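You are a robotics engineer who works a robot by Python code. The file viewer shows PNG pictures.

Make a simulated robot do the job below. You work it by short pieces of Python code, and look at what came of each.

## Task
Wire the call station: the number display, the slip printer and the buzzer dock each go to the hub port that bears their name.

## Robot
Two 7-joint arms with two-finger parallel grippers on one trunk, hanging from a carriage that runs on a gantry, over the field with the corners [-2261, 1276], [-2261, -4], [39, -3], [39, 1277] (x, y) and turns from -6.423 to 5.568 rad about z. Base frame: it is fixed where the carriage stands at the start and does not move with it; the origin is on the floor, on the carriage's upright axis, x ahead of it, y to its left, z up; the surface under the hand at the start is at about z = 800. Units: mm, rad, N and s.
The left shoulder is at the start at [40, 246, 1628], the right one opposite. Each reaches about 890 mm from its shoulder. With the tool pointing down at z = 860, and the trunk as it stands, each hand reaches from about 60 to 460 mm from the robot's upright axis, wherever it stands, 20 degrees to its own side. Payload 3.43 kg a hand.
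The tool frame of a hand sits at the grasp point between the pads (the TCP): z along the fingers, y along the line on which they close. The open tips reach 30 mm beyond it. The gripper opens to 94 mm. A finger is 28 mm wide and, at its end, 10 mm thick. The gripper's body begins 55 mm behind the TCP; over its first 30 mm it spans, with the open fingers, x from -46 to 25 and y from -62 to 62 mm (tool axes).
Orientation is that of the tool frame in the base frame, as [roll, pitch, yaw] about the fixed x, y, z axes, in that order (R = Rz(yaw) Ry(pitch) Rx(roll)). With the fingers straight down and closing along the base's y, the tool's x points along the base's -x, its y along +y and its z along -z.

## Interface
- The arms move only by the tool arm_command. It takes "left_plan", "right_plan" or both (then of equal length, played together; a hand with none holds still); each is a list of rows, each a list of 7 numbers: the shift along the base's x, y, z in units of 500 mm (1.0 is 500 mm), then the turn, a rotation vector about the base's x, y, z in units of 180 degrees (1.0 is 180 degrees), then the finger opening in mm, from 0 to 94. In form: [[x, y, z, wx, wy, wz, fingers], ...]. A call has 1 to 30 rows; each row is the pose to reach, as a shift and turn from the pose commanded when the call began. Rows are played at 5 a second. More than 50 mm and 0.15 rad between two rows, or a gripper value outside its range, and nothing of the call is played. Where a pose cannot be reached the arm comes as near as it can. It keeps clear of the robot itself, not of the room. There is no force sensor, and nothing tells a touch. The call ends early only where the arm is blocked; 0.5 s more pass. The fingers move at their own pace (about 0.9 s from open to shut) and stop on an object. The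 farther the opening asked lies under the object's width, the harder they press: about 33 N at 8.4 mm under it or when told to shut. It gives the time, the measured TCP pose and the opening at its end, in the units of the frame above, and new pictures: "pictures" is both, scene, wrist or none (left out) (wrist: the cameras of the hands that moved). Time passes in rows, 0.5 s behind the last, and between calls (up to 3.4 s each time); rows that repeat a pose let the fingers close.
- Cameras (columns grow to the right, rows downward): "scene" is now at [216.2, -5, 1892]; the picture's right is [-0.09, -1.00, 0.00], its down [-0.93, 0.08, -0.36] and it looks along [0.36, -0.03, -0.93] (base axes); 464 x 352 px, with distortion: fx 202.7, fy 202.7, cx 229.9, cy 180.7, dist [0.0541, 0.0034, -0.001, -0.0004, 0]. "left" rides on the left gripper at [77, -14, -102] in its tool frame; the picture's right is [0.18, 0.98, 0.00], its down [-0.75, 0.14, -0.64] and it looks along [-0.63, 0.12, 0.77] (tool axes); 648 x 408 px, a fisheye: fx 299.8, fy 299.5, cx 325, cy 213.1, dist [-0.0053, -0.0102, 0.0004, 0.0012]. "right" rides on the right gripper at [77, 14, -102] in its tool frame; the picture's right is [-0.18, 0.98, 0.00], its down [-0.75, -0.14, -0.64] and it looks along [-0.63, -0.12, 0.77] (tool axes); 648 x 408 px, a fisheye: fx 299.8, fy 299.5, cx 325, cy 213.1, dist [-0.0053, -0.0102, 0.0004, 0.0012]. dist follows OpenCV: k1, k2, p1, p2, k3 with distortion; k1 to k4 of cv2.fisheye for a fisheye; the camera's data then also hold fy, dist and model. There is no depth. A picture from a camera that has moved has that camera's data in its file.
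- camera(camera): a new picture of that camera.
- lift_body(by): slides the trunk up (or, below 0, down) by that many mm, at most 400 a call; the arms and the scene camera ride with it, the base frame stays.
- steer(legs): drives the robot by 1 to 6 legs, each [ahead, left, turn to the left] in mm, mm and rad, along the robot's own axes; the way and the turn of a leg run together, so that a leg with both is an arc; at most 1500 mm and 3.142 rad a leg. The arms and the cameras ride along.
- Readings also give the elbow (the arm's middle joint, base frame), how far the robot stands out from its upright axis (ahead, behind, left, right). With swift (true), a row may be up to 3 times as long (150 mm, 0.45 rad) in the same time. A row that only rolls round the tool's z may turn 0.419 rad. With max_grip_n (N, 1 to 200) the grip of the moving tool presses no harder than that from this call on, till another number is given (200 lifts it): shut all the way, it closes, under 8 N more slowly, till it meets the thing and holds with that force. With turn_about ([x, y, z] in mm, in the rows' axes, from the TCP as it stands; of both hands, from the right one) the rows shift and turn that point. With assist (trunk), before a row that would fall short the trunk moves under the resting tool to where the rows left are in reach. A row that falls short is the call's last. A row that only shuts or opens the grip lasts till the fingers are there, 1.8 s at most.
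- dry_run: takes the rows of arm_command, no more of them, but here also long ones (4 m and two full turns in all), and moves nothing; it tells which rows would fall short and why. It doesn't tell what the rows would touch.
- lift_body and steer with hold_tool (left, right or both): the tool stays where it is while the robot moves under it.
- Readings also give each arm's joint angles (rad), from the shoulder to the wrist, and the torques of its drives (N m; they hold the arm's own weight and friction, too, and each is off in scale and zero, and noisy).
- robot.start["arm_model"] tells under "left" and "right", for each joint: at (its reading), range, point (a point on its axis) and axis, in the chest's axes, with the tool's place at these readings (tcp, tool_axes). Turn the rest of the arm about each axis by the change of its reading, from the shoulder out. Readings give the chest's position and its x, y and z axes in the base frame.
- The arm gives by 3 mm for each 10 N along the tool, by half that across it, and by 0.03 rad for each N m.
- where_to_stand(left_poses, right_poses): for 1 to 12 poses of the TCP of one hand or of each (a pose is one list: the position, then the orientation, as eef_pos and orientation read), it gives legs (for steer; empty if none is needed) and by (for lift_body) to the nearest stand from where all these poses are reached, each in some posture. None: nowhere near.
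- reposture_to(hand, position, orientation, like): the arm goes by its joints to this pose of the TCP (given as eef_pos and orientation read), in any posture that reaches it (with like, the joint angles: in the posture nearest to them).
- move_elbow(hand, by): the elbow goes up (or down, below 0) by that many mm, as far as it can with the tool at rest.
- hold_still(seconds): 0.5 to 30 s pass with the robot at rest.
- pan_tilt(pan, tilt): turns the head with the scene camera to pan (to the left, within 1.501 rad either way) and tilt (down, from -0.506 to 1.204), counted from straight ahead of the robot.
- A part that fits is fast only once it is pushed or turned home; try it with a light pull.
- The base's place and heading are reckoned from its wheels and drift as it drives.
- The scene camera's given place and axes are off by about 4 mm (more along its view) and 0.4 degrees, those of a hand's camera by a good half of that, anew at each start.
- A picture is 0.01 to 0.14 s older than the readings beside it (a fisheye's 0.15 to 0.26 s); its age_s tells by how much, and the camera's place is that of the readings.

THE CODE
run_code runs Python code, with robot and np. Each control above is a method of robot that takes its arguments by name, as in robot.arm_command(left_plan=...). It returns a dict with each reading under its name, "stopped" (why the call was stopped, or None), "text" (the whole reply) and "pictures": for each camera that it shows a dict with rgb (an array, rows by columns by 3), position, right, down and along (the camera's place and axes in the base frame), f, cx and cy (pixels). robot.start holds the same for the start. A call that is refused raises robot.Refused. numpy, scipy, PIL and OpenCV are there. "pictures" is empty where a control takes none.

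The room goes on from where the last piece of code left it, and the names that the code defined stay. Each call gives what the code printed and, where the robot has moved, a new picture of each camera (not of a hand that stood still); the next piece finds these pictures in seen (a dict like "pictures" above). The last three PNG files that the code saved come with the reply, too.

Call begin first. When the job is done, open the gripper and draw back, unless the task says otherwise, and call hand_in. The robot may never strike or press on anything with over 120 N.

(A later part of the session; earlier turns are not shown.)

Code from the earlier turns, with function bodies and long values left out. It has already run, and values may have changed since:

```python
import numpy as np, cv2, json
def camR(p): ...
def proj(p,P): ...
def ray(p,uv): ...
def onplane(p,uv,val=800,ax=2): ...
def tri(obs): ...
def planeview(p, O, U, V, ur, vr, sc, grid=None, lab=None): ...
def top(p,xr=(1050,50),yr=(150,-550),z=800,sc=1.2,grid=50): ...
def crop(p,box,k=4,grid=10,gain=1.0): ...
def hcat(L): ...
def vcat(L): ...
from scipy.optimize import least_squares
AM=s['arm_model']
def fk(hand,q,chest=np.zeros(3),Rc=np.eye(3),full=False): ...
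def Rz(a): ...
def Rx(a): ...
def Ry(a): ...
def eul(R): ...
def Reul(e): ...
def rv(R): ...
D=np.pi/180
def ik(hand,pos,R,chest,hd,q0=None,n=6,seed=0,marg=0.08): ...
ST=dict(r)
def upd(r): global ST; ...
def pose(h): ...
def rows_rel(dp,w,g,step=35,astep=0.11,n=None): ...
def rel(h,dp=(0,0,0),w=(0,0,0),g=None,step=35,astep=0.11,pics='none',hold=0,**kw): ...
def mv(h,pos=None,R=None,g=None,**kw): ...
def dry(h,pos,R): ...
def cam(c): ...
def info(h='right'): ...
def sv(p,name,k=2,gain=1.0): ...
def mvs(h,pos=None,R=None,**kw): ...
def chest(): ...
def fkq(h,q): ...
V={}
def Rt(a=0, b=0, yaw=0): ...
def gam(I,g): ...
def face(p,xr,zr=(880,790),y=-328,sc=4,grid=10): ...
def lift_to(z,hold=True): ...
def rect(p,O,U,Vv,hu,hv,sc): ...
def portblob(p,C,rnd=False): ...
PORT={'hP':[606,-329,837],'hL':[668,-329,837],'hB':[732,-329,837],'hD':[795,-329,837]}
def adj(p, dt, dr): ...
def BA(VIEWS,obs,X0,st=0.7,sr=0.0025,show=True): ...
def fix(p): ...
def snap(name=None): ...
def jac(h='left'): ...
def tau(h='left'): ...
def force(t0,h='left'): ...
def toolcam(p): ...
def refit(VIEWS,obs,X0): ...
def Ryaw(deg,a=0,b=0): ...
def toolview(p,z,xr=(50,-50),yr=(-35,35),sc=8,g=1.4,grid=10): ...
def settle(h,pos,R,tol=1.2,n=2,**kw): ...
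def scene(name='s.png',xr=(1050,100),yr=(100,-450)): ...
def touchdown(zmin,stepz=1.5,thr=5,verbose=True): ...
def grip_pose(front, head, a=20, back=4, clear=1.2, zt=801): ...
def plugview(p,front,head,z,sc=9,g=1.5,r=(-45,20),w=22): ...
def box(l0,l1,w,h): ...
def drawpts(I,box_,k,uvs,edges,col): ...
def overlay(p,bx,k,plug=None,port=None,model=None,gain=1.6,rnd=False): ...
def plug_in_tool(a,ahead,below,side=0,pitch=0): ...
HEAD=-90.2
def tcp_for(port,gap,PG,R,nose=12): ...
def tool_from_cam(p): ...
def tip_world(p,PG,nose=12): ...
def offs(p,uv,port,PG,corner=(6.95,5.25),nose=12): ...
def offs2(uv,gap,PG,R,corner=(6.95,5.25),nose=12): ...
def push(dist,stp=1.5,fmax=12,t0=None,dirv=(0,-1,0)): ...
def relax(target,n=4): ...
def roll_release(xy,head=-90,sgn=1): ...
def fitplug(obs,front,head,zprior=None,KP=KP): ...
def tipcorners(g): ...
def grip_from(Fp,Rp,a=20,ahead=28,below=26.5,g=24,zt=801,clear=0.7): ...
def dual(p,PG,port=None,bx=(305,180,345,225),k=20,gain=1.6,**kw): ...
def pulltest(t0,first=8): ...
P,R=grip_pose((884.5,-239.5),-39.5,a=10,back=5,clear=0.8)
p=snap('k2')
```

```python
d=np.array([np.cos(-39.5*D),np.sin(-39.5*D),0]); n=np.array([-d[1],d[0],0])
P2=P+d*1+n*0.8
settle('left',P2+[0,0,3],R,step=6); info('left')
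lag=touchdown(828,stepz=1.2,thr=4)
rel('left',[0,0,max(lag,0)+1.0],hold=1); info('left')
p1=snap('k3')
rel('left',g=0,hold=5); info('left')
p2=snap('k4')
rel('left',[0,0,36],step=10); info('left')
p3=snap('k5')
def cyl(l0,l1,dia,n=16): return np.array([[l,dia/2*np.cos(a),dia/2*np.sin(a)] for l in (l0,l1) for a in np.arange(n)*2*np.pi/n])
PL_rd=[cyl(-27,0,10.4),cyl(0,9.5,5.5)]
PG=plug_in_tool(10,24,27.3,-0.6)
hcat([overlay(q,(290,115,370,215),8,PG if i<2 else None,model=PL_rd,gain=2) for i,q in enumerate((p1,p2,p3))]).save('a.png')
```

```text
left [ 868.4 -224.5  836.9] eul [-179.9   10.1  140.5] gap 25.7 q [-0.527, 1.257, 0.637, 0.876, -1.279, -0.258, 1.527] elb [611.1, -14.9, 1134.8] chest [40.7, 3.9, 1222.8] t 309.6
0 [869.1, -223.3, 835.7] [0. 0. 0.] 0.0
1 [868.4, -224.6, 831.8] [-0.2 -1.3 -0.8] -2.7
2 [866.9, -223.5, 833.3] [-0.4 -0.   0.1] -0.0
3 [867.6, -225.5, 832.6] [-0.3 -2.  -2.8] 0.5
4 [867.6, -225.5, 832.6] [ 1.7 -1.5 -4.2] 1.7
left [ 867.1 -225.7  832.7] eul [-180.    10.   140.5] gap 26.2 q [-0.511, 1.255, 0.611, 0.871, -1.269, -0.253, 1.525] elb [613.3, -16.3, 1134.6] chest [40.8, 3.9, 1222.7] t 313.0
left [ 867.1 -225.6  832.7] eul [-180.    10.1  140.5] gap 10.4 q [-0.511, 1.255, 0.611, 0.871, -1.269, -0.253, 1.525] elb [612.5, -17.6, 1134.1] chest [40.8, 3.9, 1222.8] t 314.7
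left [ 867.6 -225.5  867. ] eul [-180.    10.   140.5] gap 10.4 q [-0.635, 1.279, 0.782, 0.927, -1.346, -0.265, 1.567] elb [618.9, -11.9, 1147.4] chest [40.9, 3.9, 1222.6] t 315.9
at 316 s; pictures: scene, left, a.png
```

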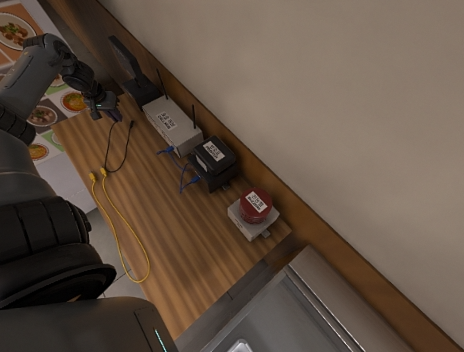

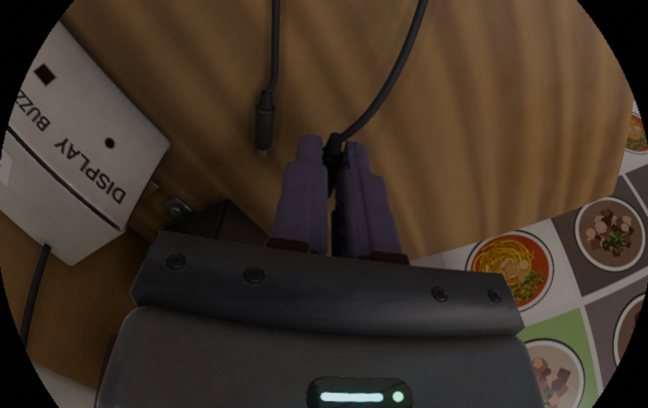

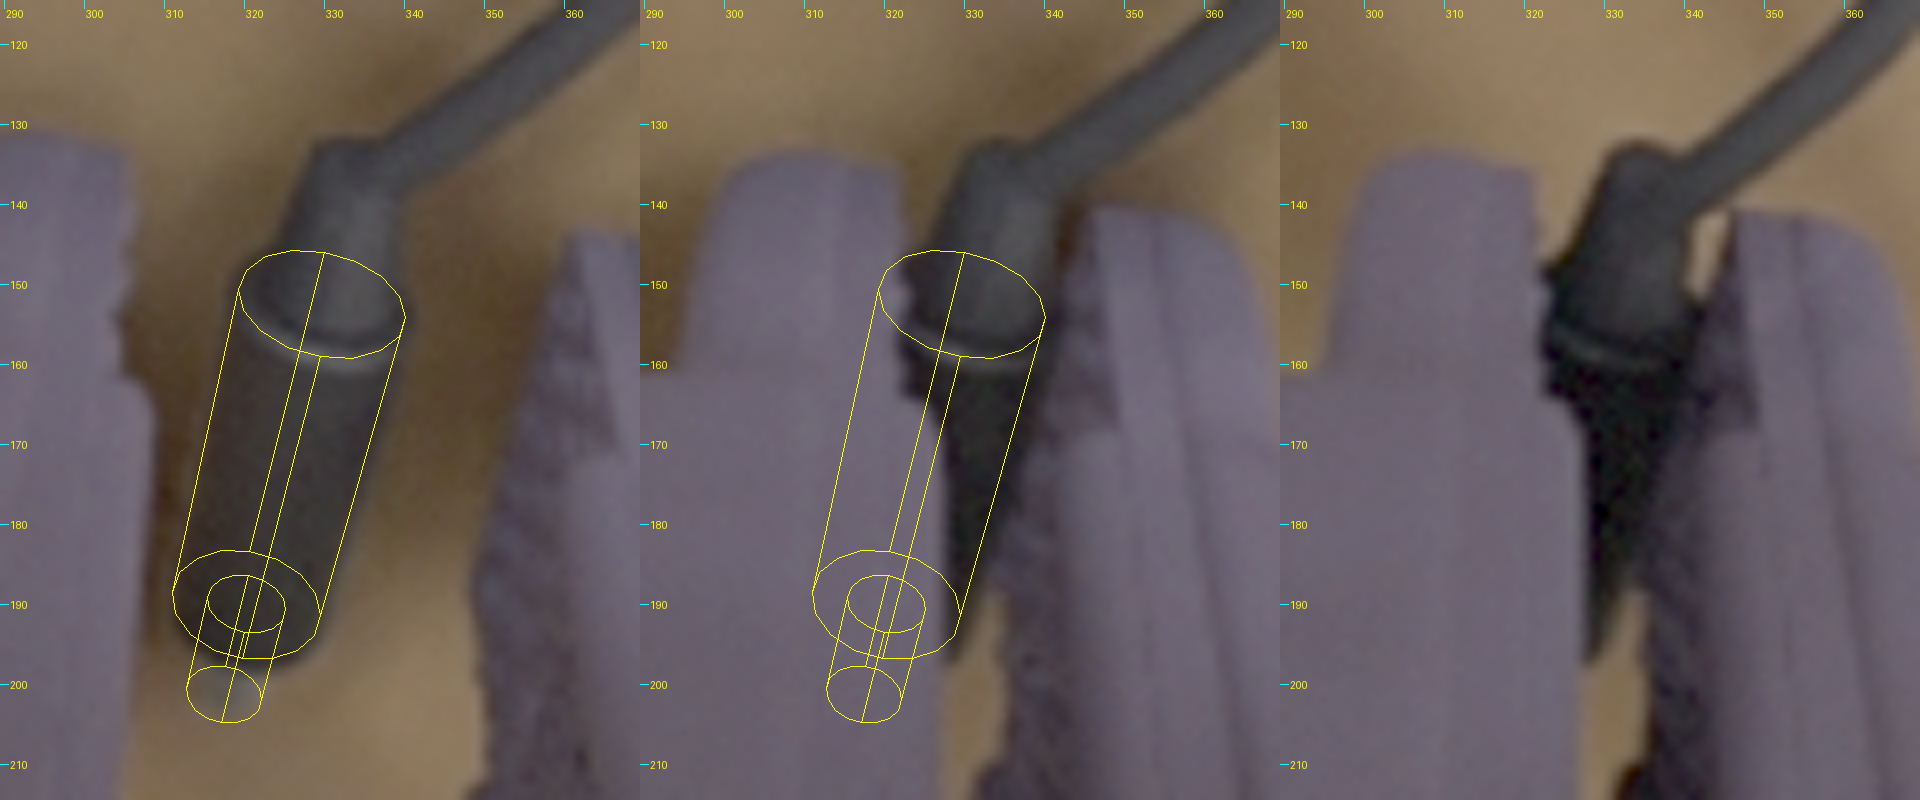

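```python
PG=plug_in_tool(10,24.6,26.7,0.0); NL=9.5
PORT['ds']=np.array([951,-328.3,837.3])
R=Ryaw(HEAD,10,20)
Pd=tcp_for(PORT['ds'],0,PG,R,NL); print(Pd)
print(dry('left',Pd+[0,40,5],R))
mvs('left',Pd+[-10,45,5],R,step=15,astep=0.08,hold=1); info('left')
print(dry('left',Pd+[0,-22,0],R))
settle('left',Pd+[0,12,0]-R[:,1]*8,R,step=8); info('left')
p=snap('ds2')
hcat([crop(p,(230,130,420,260),5,10,2.0),gam(face(p,(1010,890),(890,790),y=-328.3,sc=7),2.0)]).save('a.png')
```

```text
[ 941.987 -294.168  862.39 ]
every row is in reach
left [ 931.1 -247.4  867.3] eul [159.5   9.6  86.3] gap 10.4 q [-0.756, 1.403, 0.581, 0.853, -0.976, -0.08, 0.712] elb [623.4, -30.5, 1177.9] chest [40.6, 4.1, 1222.6] t 318.8
every row is in reach
left [ 935.5 -282.   860.5] eul [160.    9.2  86.3] gap 10.4 q [-0.92, 1.693, 0.099, 0.857, -0.609, 0.312, 1.222] elb [622.2, -91.7, 1223.8] chest [40.8, 4.1, 1222.6] t 320.5
at 320 s; pictures: scene, left, a.png
```

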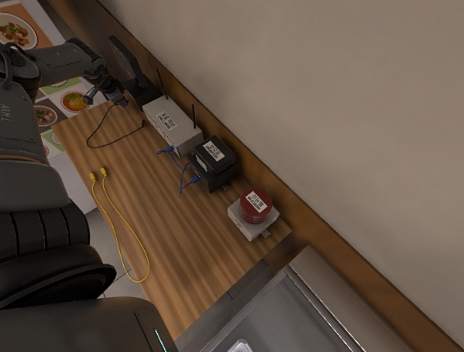

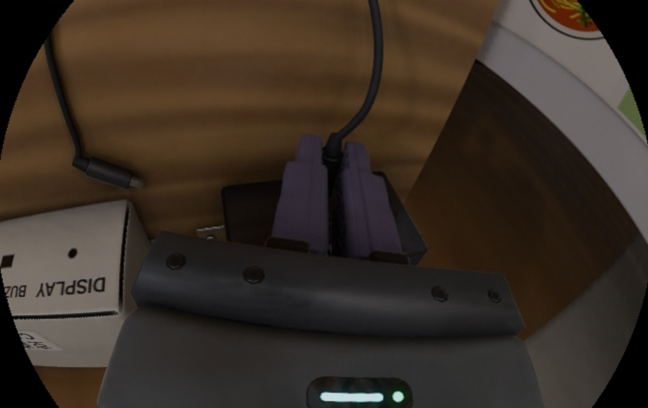

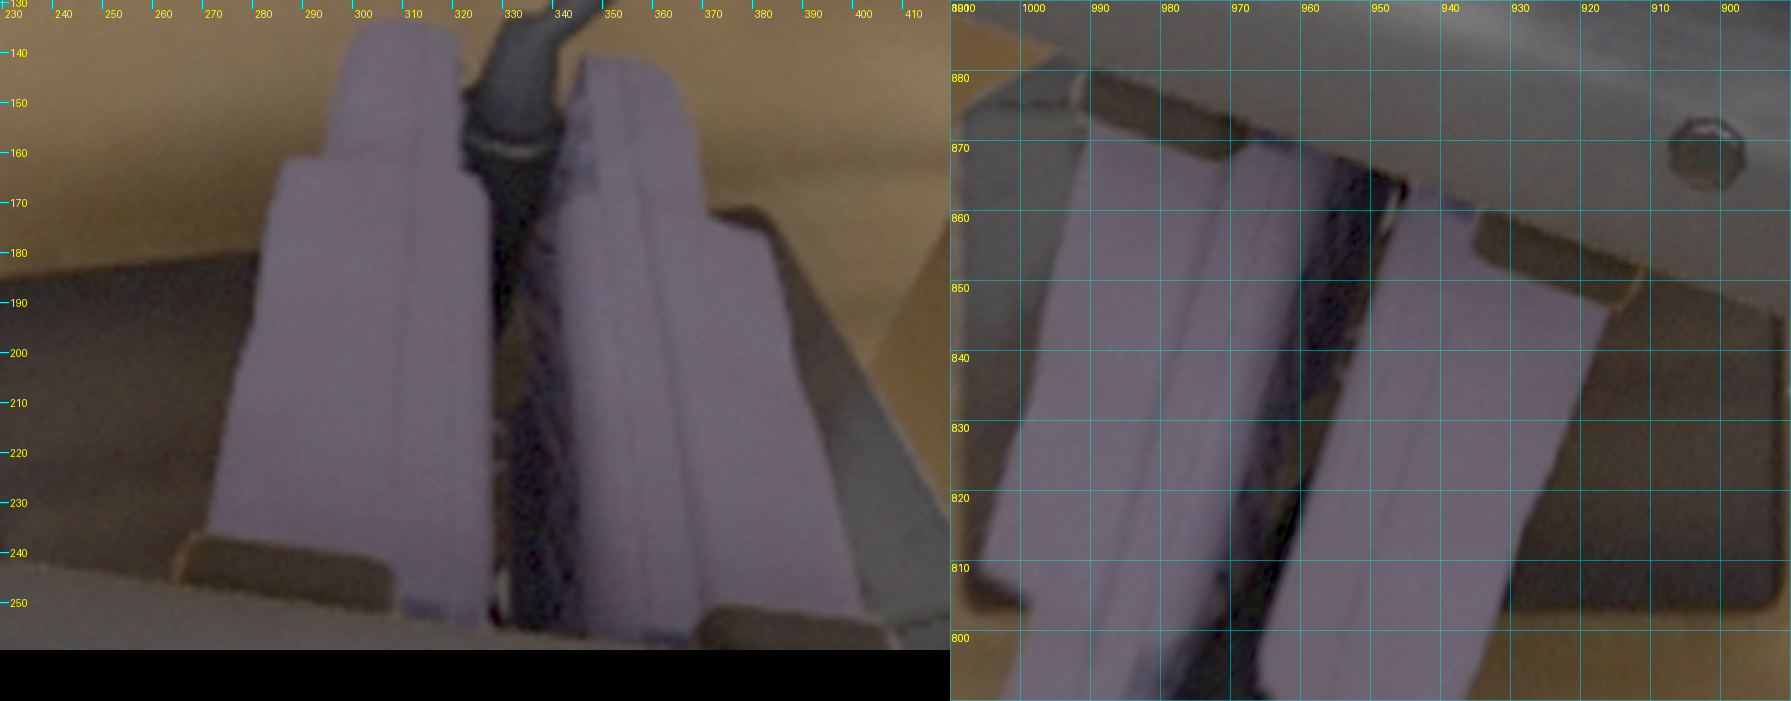

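```python
def edge(p,y,axis,c0,span,half=5,sc=8,sign=0):
    # axis 0: vertical edge near x=c0 over z span; axis 2: horizontal edge near z=c0 over x span
    if axis==0: im,P=rect(p,[c0,y,np.mean(span)],[1,0,0],[0,0,1],half,abs(span[1]-span[0])/2,sc)
    else: im,P=rect(p,[np.mean(span),y,c0],[0,0,1],[1,0,0],half,abs(span[1]-span[0])/2,sc)
    g=im.sum(2).mean(0); gr=np.gradient(cv2.GaussianBlur(g[None].astype(np.float32),(0,0),3)[0])
    gr=np.abs(gr) if sign==0 else gr*sign
    i=np.argmax(gr); return P[0,i,axis]
A=gam(face(V['ds1'],(1015,885),(880,790),y=-328.3,sc=7),2.0); B=gam(face(V['ds2'],(1015,885),(880,790),y=-328.3,sc=7),2.0)
hcat([A,B]).save('a.png')
print('ds1',edge(V['ds1'],-328.3,0,892,(804,810),sign=-1),edge(V['ds1'],-328.3,0,1009,(803,812),sign=1),edge(V['ds1'],-328.3,2,800,(945,995),sign=-1))
print('ds2',edge(V['ds2'],-328.3,0,892,(808,830),sign=-1),edge(V['ds2'],-328.3,0,1008,(808,830),sign=1),edge(V['ds2'],-328.3,2,802,(896,925),sign=-1),edge(V['ds2'],-328.3,2,802,(1001,1005),sign=-1))
print(tip_world(V['ds2'],PG,NL))
```

```text
ds1 890.125 1009.25 799.875
ds2 890.75 1008.5 802.25 802.375
[ 945.063 -315.794  836.372]
at 320 s; pictures: a.png
```

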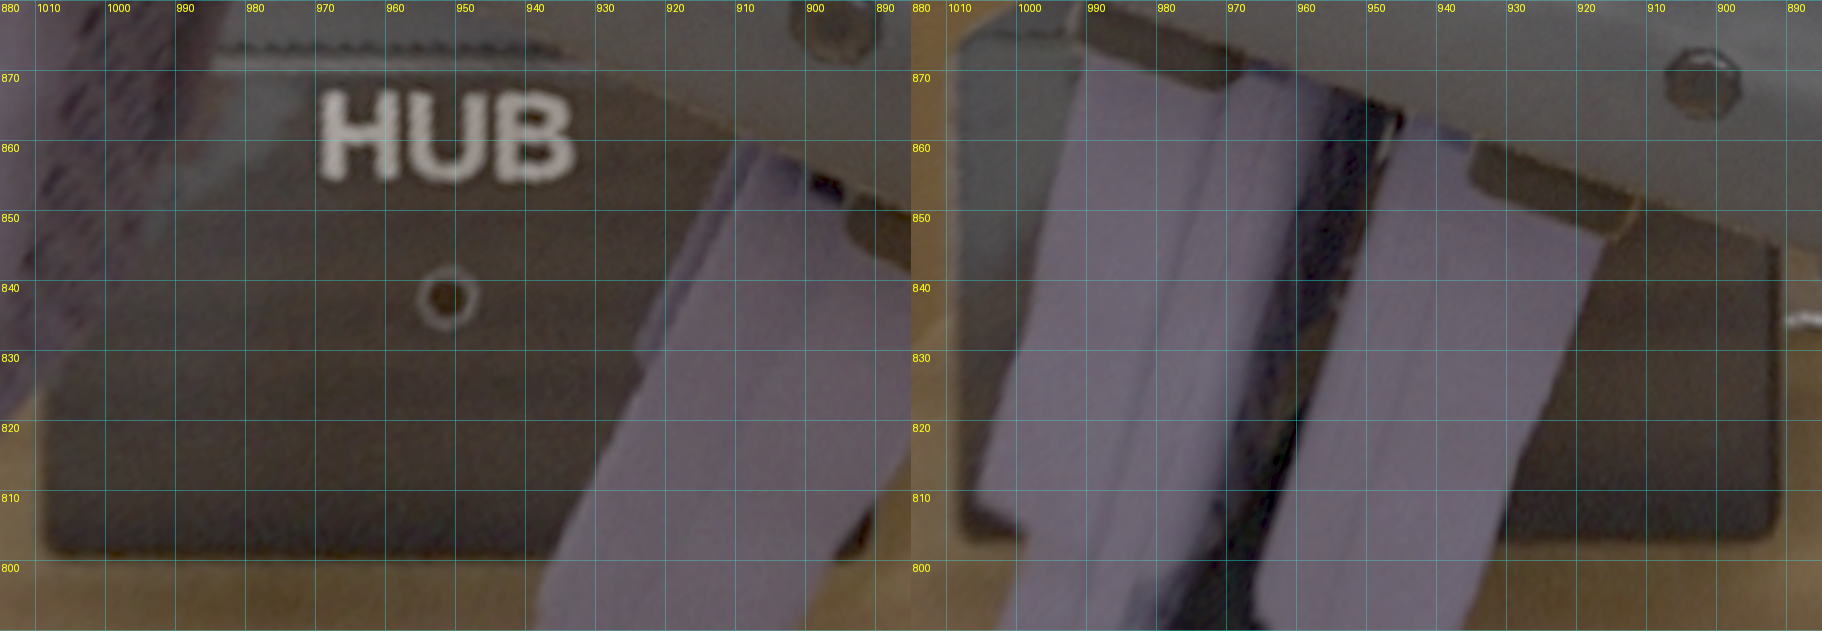

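```python
rel('left',[-1.5,-6,2.5],hold=1)
t0,dd=push(12,stp=1.0,fmax=4.5)
p=snap('ds3')
def meas_ds(p,y=None):
    T=tip_world(p,PG,NL); y=T[1] if y is None else y
    xr=edge(p,y,0,1008,(812,830),sign=1,half=7); xl=edge(p,y,0,891,(808,825),sign=-1,half=7); zb=edge(p,y,2,802,(896,920),sign=-1,half=7)
    C=np.array([xr-57.9,y,zb+37.2]); print('tip',T,'edges',xl,xr,zb,'width',xr-xl,'offset',C-T); return C,T
C,T=meas_ds(p)
gam(face(p,(1015,885),(880,790),y=T[1],sc=7),2.0).save('a.png')
```

```text
1.0 [934.3, -289.6, 862.4] moved 1.9 [0. 0. 0.]
2.0 [934.4, -290.7, 862.9] moved 3.0 [ 0.2  0.1 -0.7]
3.0 [934.2, -291.9, 863.4] moved 4.2 [-1.   0.1  0.5]
4.0 [933.3, -293.5, 863.4] moved 5.8 [ 0.4  0.3 -1.2]
5.0 [933.3, -293.2, 863.2] moved 5.5 [ 1.2 -0.5 -3. ]
6.0 [933.3, -294.1, 863.0] moved 6.4 [ 0.6 -0.8 -2.7]
7.0 [933.4, -294.2, 862.5] moved 6.5 [ 1.8 -1.8 -2.1]
8.0 [933.4, -294.4, 862.6] moved 6.7 [ 1.2 -3.5 -1.3]
9.0 [935.0, -293.5, 861.9] moved 5.8 [ 2.  -5.3 -3.6]
tip [ 943.267 -327.95   837.296] edges 890.25 1007.125 802.375 width 116.875 offset [5.958 0.    2.279]
at 326 s; pictures: scene, left, a.png
```

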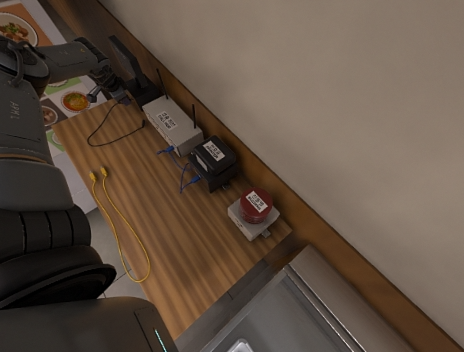

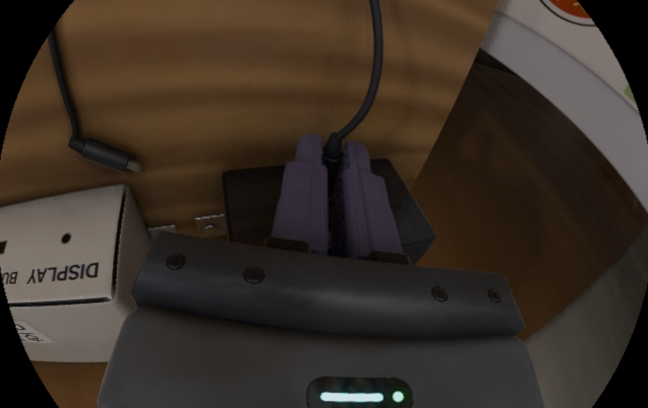

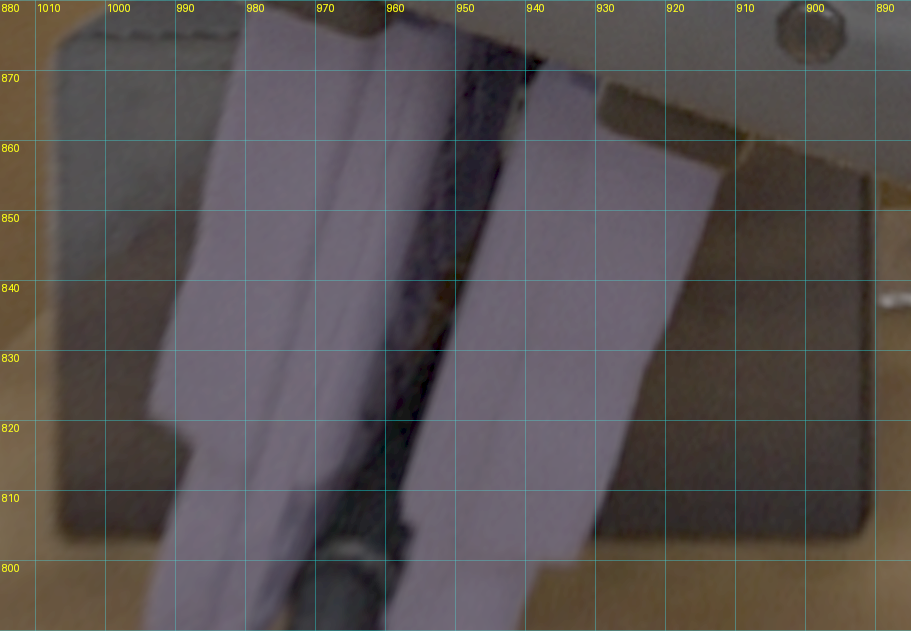

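```python
rel('left',[0,5.5,0],hold=1)
rel('left',[6.8,0,1.8],step=3,hold=2); info('left')
def meas_ds(p):
    T=tip_world(p,PG,NL)
    y=T[1]-1.5
    for _ in range(3):
        xr=edge(p,y,0,1008,(812,830),sign=1,half=7); xl=edge(p,y,0,891,(808,825),sign=-1,half=7); zb=edge(p,y,2,802,(896,920),sign=-1,half=7)
        y0=y; y=p['position'][1]+(y-p['position'][1])*116.9/(xr-xl)
    C=np.array([xl+0.512*(xr-xl),y0,zb+36.6]); print('tip',T,'edges',xl,xr,zb,'width',xr-xl,'offset',C-T); return C,T
p=snap('ds4'); C,T=meas_ds(p)
gam(face(p,(1015,885),(880,790),y=C[1],sc=7),2.0).save('a.png')
```

```text
left [ 941.7 -290.4  864.6] eul [160.    9.2  86.4] gap 10.4 q [-1.044, 1.744, 0.127, 0.817, -0.546, 0.379, 1.3] elb [619.0, -109.7, 1227.1] chest [38.2, 4.2, 1223.9] t 328.3
tip [ 950.199 -324.471  840.658] edges 890.375 1007.375 803.125 width 117.0 offset [ 0.08  -3.94  -0.933]
at 328 s; pictures: scene, left, a.png
```

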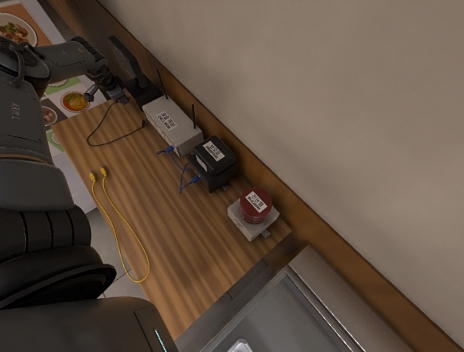

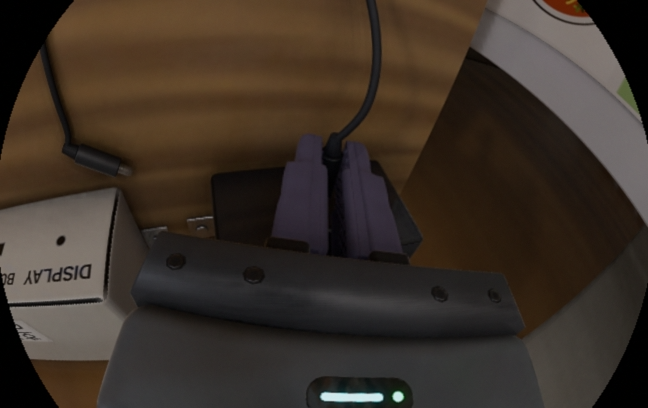

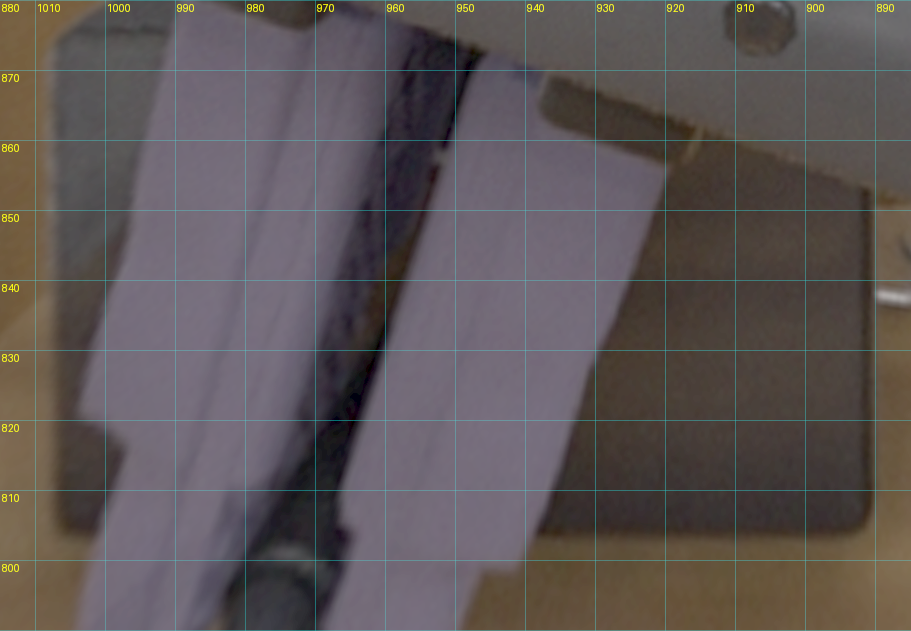

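```python
rel('left',[0,0,-0.7],hold=1)
t0,dd=push(12,stp=1.0,fmax=7)
p=snap('ds5'); C,T=meas_ds(p)
crop(p,(290,115,370,215),8,10,2).save('a.png')
```

```text
1.0 [941.8, -292.2, 864.2] moved 1.8 [0. 0. 0.]
2.0 [940.9, -293.9, 863.0] moved 3.5 [-0.6 -0.   0.7]
3.0 [941.3, -294.5, 863.8] moved 4.1 [-0.6  0.2  0.4]
4.0 [941.5, -294.6, 863.7] moved 4.2 [ 3.3 -2.4 -2.5]
5.0 [941.7, -294.9, 865.0] moved 4.5 [ 1.8 -2.2 -1.5]
6.0 [941.6, -295.4, 865.0] moved 5.0 [ 3.1 -3.3 -2.7]
7.0 [940.8, -295.6, 864.5] moved 5.2 [-0.9 -2.4  1.2]
8.0 [940.5, -296.2, 865.1] moved 5.8 [ 0.5 -4.2  0.1]
9.0 [940.4, -297.5, 864.0] moved 7.1 [-0.3 -1.8  0.8]
10.0 [940.4, -298.0, 864.0] moved 7.6 [ 1.  -5.9 -3.5]
11.0 [941.4, -298.2, 864.0] moved 7.8 [ 4.5 -7.4 -5.6]
tip [ 950.589 -332.515  839.433] edges 890.875 1007.75 802.125 width 116.875 offset [ 0.126  3.196 -0.708]
at 335 s; pictures: scene, left, a.png
```

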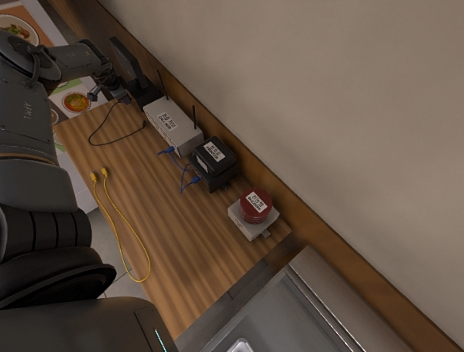

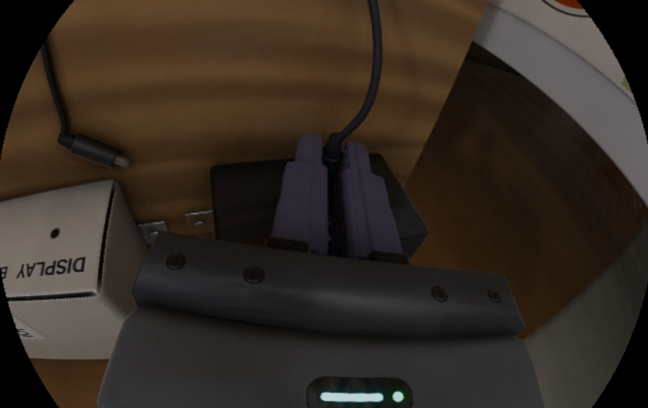

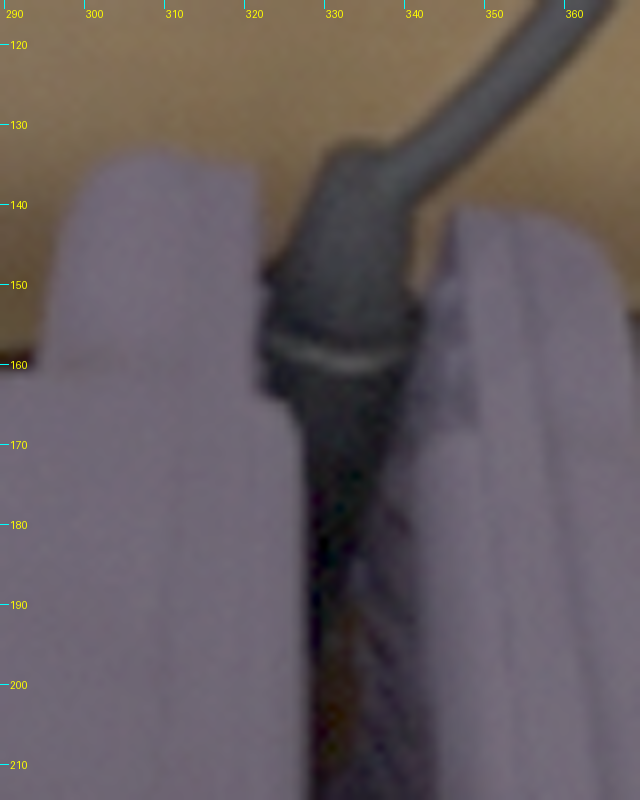

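```python
t0,dd=push(18,stp=1.5,fmax=20,t0=t0)
p=snap('ds6'); C,T=meas_ds(p)
crop(p,(290,115,370,215),8,10,2).save('a.png')
```

```text
1.5 [941.4, -298.6, 864.0] moved 0.4 [ 1.1 -6.6 -2. ]
3.0 [941.3, -299.5, 864.0] moved 1.3 [ 2.7 -6.8 -1.9]
4.5 [941.2, -300.0, 864.0] moved 1.8 [ 2.7 -9.7 -3.2]
6.0 [941.2, -303.5, 865.1] moved 5.3 [ 2.6 -6.5 -1.3]
7.5 [939.8, -303.4, 864.6] moved 5.2 [ 0.5 -5.1  2. ]
9.0 [939.8, -303.4, 864.7] moved 5.2 [-1.5 -4.9  4.7]
10.5 [939.8, -303.5, 864.7] moved 5.3 [ 0.2 -7.2  3.5]
12.0 [939.7, -303.6, 864.8] moved 5.4 [ 0.  -8.8  2.5]
13.5 [939.6, -303.6, 864.8] moved 5.4 [-3.9 -7.4  6.3]
15.0 [939.5, -303.7, 864.9] moved 5.5 [-3.9 -9.   6.9]
16.5 [939.5, -303.7, 864.9] moved 5.5 [-4.9 -8.2  8.3]
18.0 [939.5, -303.7, 864.9] moved 5.5 [-3.8 -9.5  7.3]
tip [ 950.775 -337.086  840.296] edges 890.75 1007.625 809.0 width 116.875 offset [-0.185 -0.349  5.304]
at 342 s; pictures: scene, left, a.png
```

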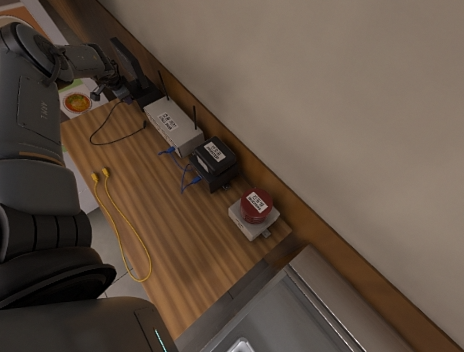

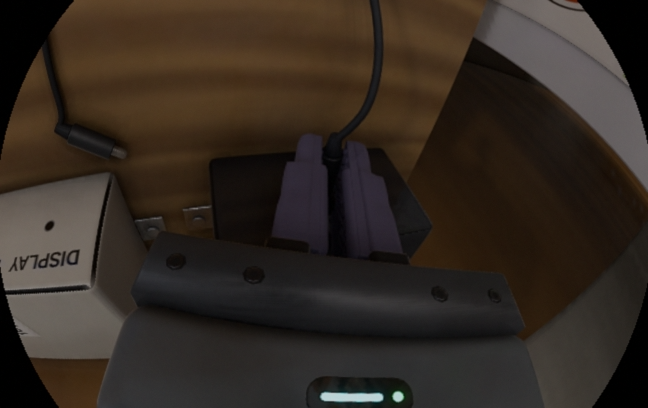

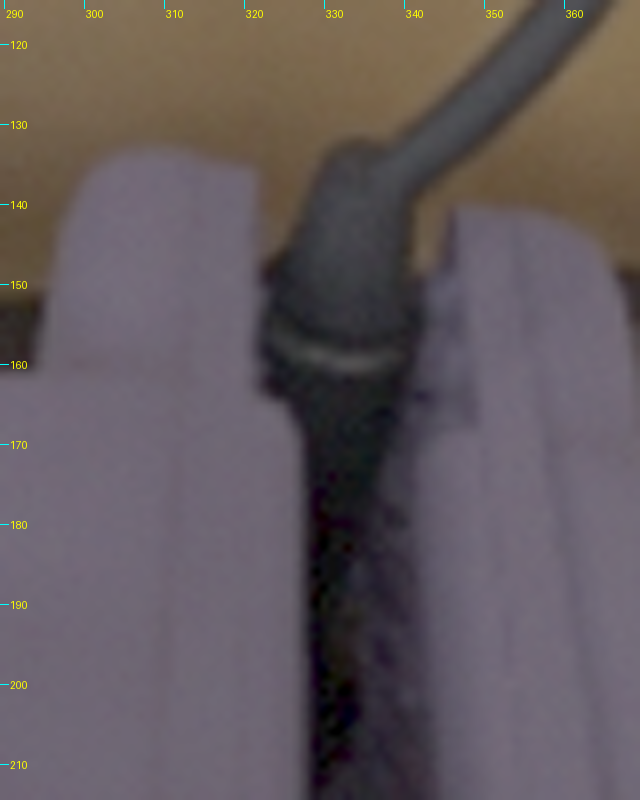

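```python
info('left')
relax([0,15,0]); ta=tau()
for i in range(2): rel('left',[0,1.7,0],hold=1); print(ST['left_eef_pos'],np.round(force(ta),1))
rel('left',[0,-5.5,0],step=3,hold=1); print(ST['left_eef_pos'],np.round(force(ta),1))
rel('left',[0,1.5,0],hold=1); print(ST['left_eef_pos'],np.round(force(ta),1))
rel('left',g=34,hold=4); info('left')
p1=snap()
Rn=pose('left')[1]
rel('left',-Rn[:,2]*40,step=8); info('left')
mvs('left',[915,-275,900],Ryaw(-75,5,20),g=60); info('left')
p=snap('chk_ds'); hcat([crop(p1,(260,115,400,235),6,10,2),crop(p,(230,100,430,260),5,10,2)]).save('a.png')
```

```text
left [ 939.5 -303.7  864.9] eul [159.9   8.1  87.1] gap 10.4 q [-1.171, 1.897, -0.119, 0.815, -0.237, 0.487, 1.682] elb [607.7, -146.7, 1242.8] chest [38.9, 7.6, 1231.0] t 341.6
relaxed [941.2, -303.7, 865.1] [-13.1  11.1  17.9]
[941.2, -303.5, 865.3] [ 1.6  1.2 -2.5]
[940.7, -303.1, 866.0] [-2.8  5.2  2.7]
[940.7, -303.2, 866.4] [ 4.3 -2.6 -5.2]
[940.7, -303.2, 866.4] [ 3.3 -2.8 -5.4]
left [ 938.1 -301.5  866.5] eul [160.1   8.8  86.4] gap 34.2 q [-1.096, 1.874, -0.159, 0.846, -0.246, 0.473, 1.641] elb [608.2, -137.5, 1247.4] chest [39.9, 2.8, 1231.2] t 347.0
left [ 925.8 -294.9  905.5] eul [160.1   8.8  86.4] gap 34.2 q [-0.635, 1.894, -0.482, 1.019, -0.361, 0.414, 1.555] elb [611.7, -114.5, 1288.2] chest [39.9, 2.8, 1231.2] t 349.1
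left [ 914.4 -276.8  898.6] eul [159.9   4.8 103.5] gap 60.4 q [-0.726, 1.918, -0.365, 1.04, -0.574, 0.361, 1.775] elb [605.1, -132.4, 1290.5] chest [39.8, 2.6, 1231.2] t 350.2
at 350 s; pictures: scene, left, a.png
```

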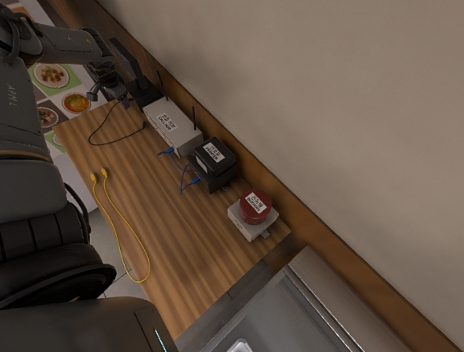

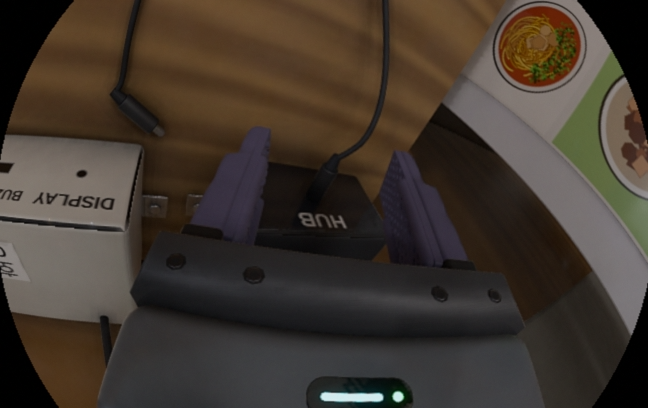

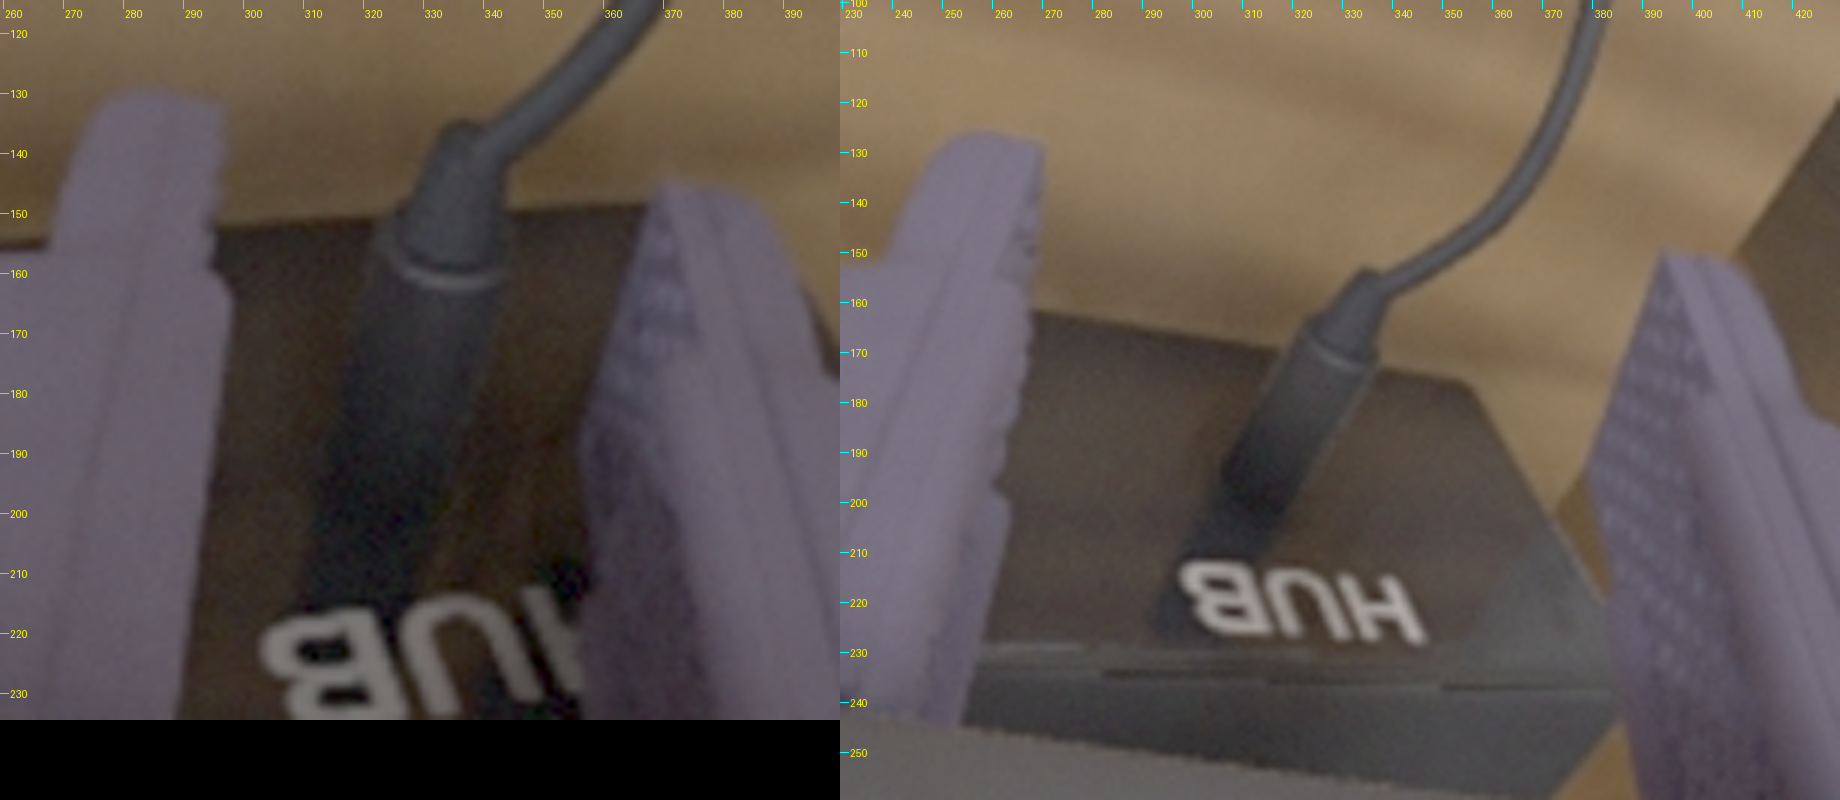

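```python
mvs('left',[850,-190,950],Ryaw(-70,5,20)); 
mvs('left',[760,-60,1000],Ryaw(-50,0,20)); info('left')
r=upd(robot.lift_body(by=150)); info('left')
Pg=np.array([740,-60,1060]); Rg=Ryaw(-45,0,30)
c,_=chest(); e,q=ik('left',Pg,Rg,c,-np.pi/2,q0=np.array([0.1,0.3,1.2,1.5,-0.3,-1.5,0]),n=1); print(e,q)
r=upd(robot.reposture_to(hand='left',position=list(map(float,Pg)),orientation=list(map(float,eul(Rg))),like=list(map(float,q)))); info('left')
```

```text
mv err [-0.3 -3.  -0.4] [0.001 0.002 0.002]
left [758.1 -61.  999.6] eul [160.1   0.2 130.1] gap 60.4 q [0.099, 2.447, -1.299, 1.983, -0.55, 0.222, 2.26] elb [524.2, -23.5, 1466.9] chest [38.7, 4.3, 1227.8] t 352.9
left [ 759.3  -61.3 1148.3] eul [160.1   0.1 130.1] gap 60.4 q [0.082, 2.45, -1.299, 1.981, -0.534, 0.229, 2.265] elb [524.7, -25.6, 1620.9] chest [39.7, 4.6, 1377.7] t 355.3
3.2392629158891526 [-0.422  0.286  1.167  2.023 -0.    -1.927 -0.298]
Traceback (most recent call last):
  File "code74", line 7, in <module>
    r=upd(robot.reposture_to(hand='left',position=list(map(float,Pg)),orientation=list(map(float,eul(Rg))),like=list(map(float,q)))); info('left')
          ~~~~~~~~~~~~~~~~~~^^^^^^^^^^^^^^^^^^^^^^^^^^^^^^^^^^^^^^^^^^^^^^^^^^^^^^^^^^^^^^^^^^^^^^^^^^^^^^^^^^^^^^^^^^^^^^^^^^^^^^^
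Refused: it found no way there; nothing moved
at 355 s; pictures: scene, right, left
```

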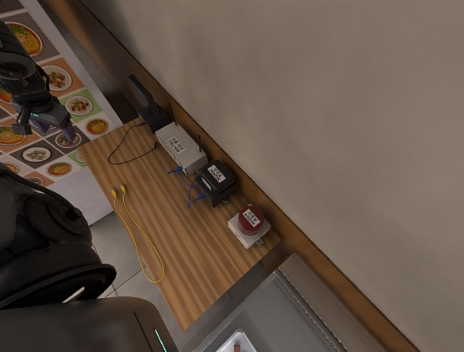

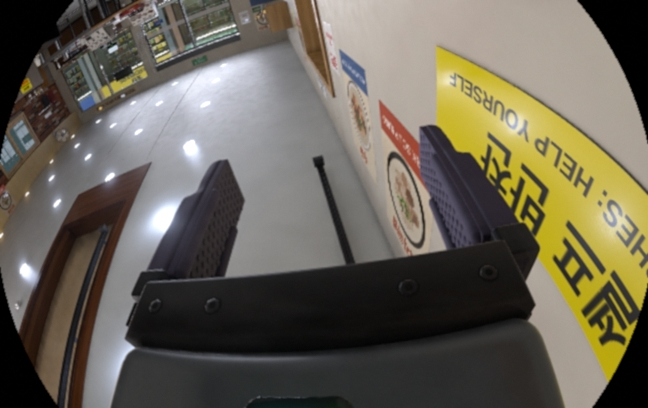

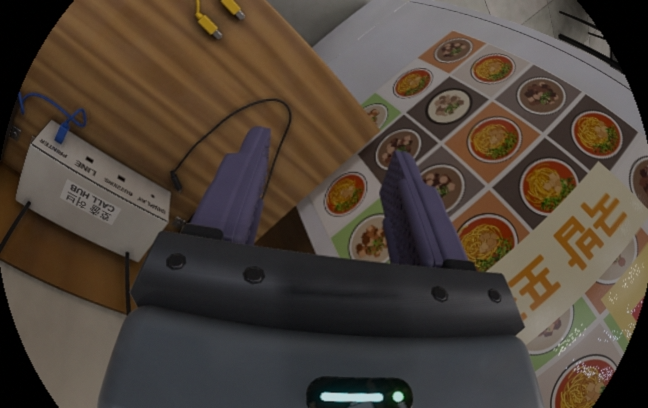

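```python
q0=np.array(ST['left_joint angles']); c,Rc=chest()
def pathinfo(qa,qb):
    ps=np.array([fk('left',qa+(qb-qa)*t,c,Rc)[0] for t in np.linspace(0,1,15)])
    a,b=ps[0],ps[-1]; u=(b-a); L=np.linalg.norm(u); u/=L
    dv=np.linalg.norm((ps-a)-np.clip((ps-a)@u,0,L)[:,None]*u,axis=1).max()
    return round(dv),ps.min(0).round(),ps.max(0).round()
for Pg,Rg in (([800,-60,1020],Ryaw(-45,0,30)),([850,-40,1080],Ryaw(-60,0,40)),([760,-100,980],Ryaw(-60,0,10))):
    e,q=ik('left',np.array(Pg),Rg,c,-np.pi/2,q0=np.array([0.1,0.3,1.2,1.5,-0.3,-1.5,0]),n=1); print(Pg,round(e,1),q,pathinfo(q0,q))
    for qm in ([-0.7,1.1,0.9,1.5,-1.3,-0.4,1.1],[-0.5,1.6,0.1,1.7,-1.2,-0.2,1.5]):
        print('  via',qm,fk('left',np.array(qm),c,Rc)[0],pathinfo(q0,np.array(qm)),pathinfo(np.array(qm),q))
```

```text
[800, -60, 1020] 0.0 [-0.361  0.379  1.183  1.756 -0.079 -1.782 -0.258] (511, array([ 603., -552., 1020.]), array([ 830.,  -61., 1198.]))
  via [-0.7, 1.1, 0.9, 1.5, -1.3, -0.4, 1.1] [ 766.308 -306.103 1038.427] (156, array([ 644., -409., 1025.]), array([ 766.,  -61., 1148.])) (117, array([ 766., -311., 1020.]), array([ 885.,  -63., 1084.]))
  via [-0.5, 1.6, 0.1, 1.7, -1.2, -0.2, 1.5] [ 648.79  -329.871  997.948] (23, array([ 648., -330.,  998.]), array([ 759.,  -61., 1148.])) (203, array([ 649., -449.,  998.]), array([ 852.,  -63., 1121.]))
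[850, -40, 1080] 0.0 [-0.446  0.435  1.27   1.787 -0.127 -1.627 -0.474] (518, array([ 589., -554., 1051.]), array([ 866.,  -43., 1218.]))
  via [-0.7, 1.1, 0.9, 1.5, -1.3, -0.4, 1.1] [ 766.308 -306.103 1038.427] (156, array([ 644., -409., 1025.]), array([ 766.,  -61., 1148.])) (112, array([ 766., -313., 1038.]), array([ 899.,  -43., 1115.]))
  via [-0.5, 1.6, 0.1, 1.7, -1.2, -0.2, 1.5] [ 648.79  -329.871  997.948] (23, array([ 648., -330.,  998.]), array([ 759.,  -61., 1148.])) (210, array([ 648., -452.,  998.]), array([ 877.,  -43., 1148.]))
[760, -100, 980] 0.0 [-0.053  0.248  1.342  1.74  -0.042 -1.842 -0.777] (551, array([ 601., -584.,  980.]), array([ 839.,  -61., 1302.]))
  via [-0.7, 1.1, 0.9, 1.5, -1.3, -0.4, 1.1] [ 766.308 -306.103 1038.427] (156, array([ 644., -409., 1025.]), array([ 766.,  -61., 1148.])) (153, array([ 760., -319.,  980.]), array([ 893., -103., 1105.]))
  via [-0.5, 1.6, 0.1, 1.7, -1.2, -0.2, 1.5] [ 648.79  -329.871  997.948] (23, array([ 648., -330.,  998.]), array([ 759.,  -61., 1148.])) (261, array([ 649., -473.,  980.]), array([ 861., -103., 1177.]))
at 355 s; pictures: none, as the robot has not moved
```

```python
mvs('left',[880,-20,1130],Ryaw(-90,0,62)); info('left')
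for i in range(3):
    r=upd(robot.move_elbow(hand='left',by=-300)); info('left')
    if ST['left_joint angles'][5]<-0.9: break
```

```text
left [ 880.8  -19.9 1130.6] eul [118.1   0.1  90.4] gap 60.4 q [-0.072, 2.208, -1.604, 1.911, 0.08, -0.784, 1.599] elb [574.4, -52.6, 1554.1] chest [39.8, 4.6, 1378.2] t 357.6
left [ 878.3  -19.9 1130.1] eul [118.3   0.1  90. ] gap 60.4 q [1.534, 2.555, -1.936, 1.915, -0.262, -0.829, 0.435] elb [497.4, 226.9, 1375.9] chest [38.4, 4.1, 1372.3] t 361.0
left [ 880.4  -18.9 1129.5] eul [118.1   0.3  89.9] gap 60.4 q [1.534, 2.55, -1.95, 1.909, -0.243, -0.829, 0.429] elb [498.8, 227.8, 1375.7] chest [39.1, 3.1, 1378.1] t 361.7
left [ 880.5  -18.8 1129.6] eul [118.1   0.2  89.9] gap 60.4 q [1.534, 2.55, -1.95, 1.909, -0.243, -0.829, 0.431] elb [499.9, 225.2, 1376.8] chest [39.3, 3.1, 1378.1] t 362.1
at 362 s; pictures: scene, left
```

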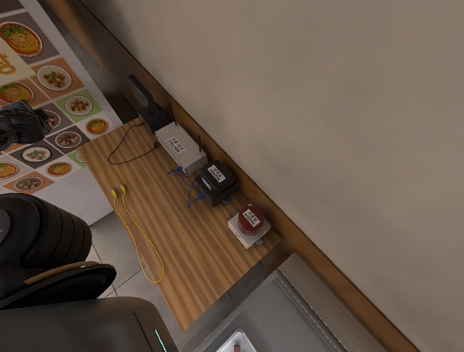

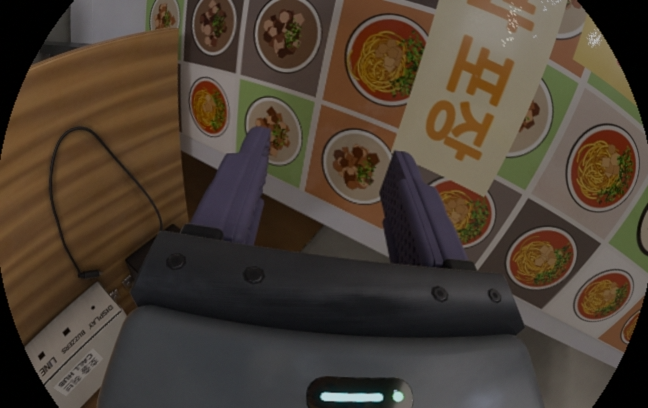

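```python
q0=np.array(ST['left_joint angles']); c,Rc=chest()
e,qg=ik('left',np.array([800,-100,1000]),Ryaw(-70,0,30),c,-np.pi/2,q0=np.array([0.1,0.3,1.2,1.5,-0.3,-1.5,0]),n=1); print(e,qg)
def keypts(q):
    p,R,pts,ax=fk('left',q,c,Rc,True)
    return np.array([pts[3],pts[4],pts[5],p+R[:,2]*30,p+R@[77,-14,-102]])
rg=np.array(AM['left']['range']); lo=rg[:,0]+0.1; hi=rg[:,1]-0.1; lo[5]=-1.62; N=7
def f(x):
    Q=np.vstack([q0,x.reshape(N,7),qg]); r=[(np.diff(Q,axis=0)*3).ravel()]
    K=np.array([keypts(q) for q in Q[1:-1]])
    r+=[np.maximum(K[...,0]-940,0).ravel()/10,np.maximum(-270-K[...,1],0).ravel()/10,np.maximum(1040-K[...,2],0).ravel()/10,np.maximum(K[...,1]-300,0).ravel()/10,np.maximum(520-K[:,1:,0],0).ravel()/10]
    return np.concatenate(r)
x0=np.clip(np.array([q0+(qg-q0)*(i+1)/(N+1) for i in range(N)]),lo+1e-3,hi-1e-3)
rs=least_squares(f,x0.ravel(),bounds=(np.tile(lo,N),np.tile(hi,N)),max_nfev=40)
Q=np.vstack([q0,rs.x.reshape(N,7),qg])
for i in range(1,len(Q)):
    K=np.array([keypts(Q[i-1]+(Q[i]-Q[i-1])*t) for t in np.linspace(0,1,6)]).reshape(-1,3)
    print(Q[i].round(2),keypts(Q[i])[3].round(),pathinfo(Q[i-1],Q[i])[0],K.min(0).round(),K.max(0).round())
```

```text
8.131808602704335e-05 [-0.291  0.283  1.181  1.796 -0.065 -1.571 -0.682]
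[ 1.4   2.32 -1.44  1.91 -0.19 -0.95  0.29] [ 940. -198. 1386.] 20 [ 499. -198. 1117.] [ 946.  227. 1419.]
[ 1.26  2.14 -0.93  1.85 -0.14 -1.07  0.15] [ 887. -270. 1621.] 12 [ 555. -270. 1374.] [ 940.  166. 1621.]
[ 1.11  1.96 -0.43  1.79 -0.08 -1.19  0.01] [ 807. -270. 1780.] 10 [ 584. -280. 1446.] [ 887.  110. 1780.]
[ 0.92  1.72  0.04  1.77 -0.04 -1.29 -0.13] [ 769. -270. 1823.] 7 [ 577. -277. 1434.] [ 807.   53. 1823.]
[ 0.69  1.45  0.48  1.77 -0.01 -1.38 -0.27] [ 808. -270. 1765.] 5 [ 576. -275. 1375.] [ 808.  -17. 1823.]
[ 0.42  1.14  0.86  1.78  0.01 -1.46 -0.4 ] [ 889. -270. 1596.] 9 [ 602. -279. 1276.] [ 889.  -78. 1765.]
[ 0.05  0.71  1.05  1.78 -0.02 -1.52 -0.54] [ 909. -270. 1260.] 28 [ 527. -296. 1141.] [ 913.  -67. 1615.]
[-0.29  0.28  1.18  1.8  -0.06 -1.57 -0.68] [814. -98. 974.] 28 [ 408. -270.  974.] [ 909.   41. 1387.]
at 362 s; pictures: none, as the robot has not moved
```

```python
for i in range(1,len(Q)):
    p_,R_=fk('left',Q[i],c,Rc)
    r=upd(robot.reposture_to(hand='left',position=list(map(float,p_)),orientation=list(map(float,eul(R_))),like=list(map(float,Q[i]))))
    dq=np.array(ST['left_joint angles'])-Q[i]; print(i,ST['left_eef_pos'],dq.round(2))
    if r.get('stopped') or np.abs(dq).max()>0.5: break
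info('left')
```

```text
1 [910.9, -192.2, 1388.0] [-0.01 -0.    0.02 -0.   -0.03 -0.    0.02]
2 [859.1, -262.9, 1612.2] [-0.49  0.24  0.16 -0.02 -0.22  0.06  0.62]
left [ 859.1 -262.9 1612.2] eul [71.6 10.1 73.1] gap 60.4 q [0.766, 2.381, -0.771, 1.831, -0.354, -1.011, 0.773] elb [534.6, 108.1, 1552.2] chest [40.2, 3.3, 1373.7] t 365.6
at 366 s; pictures: scene, left
```

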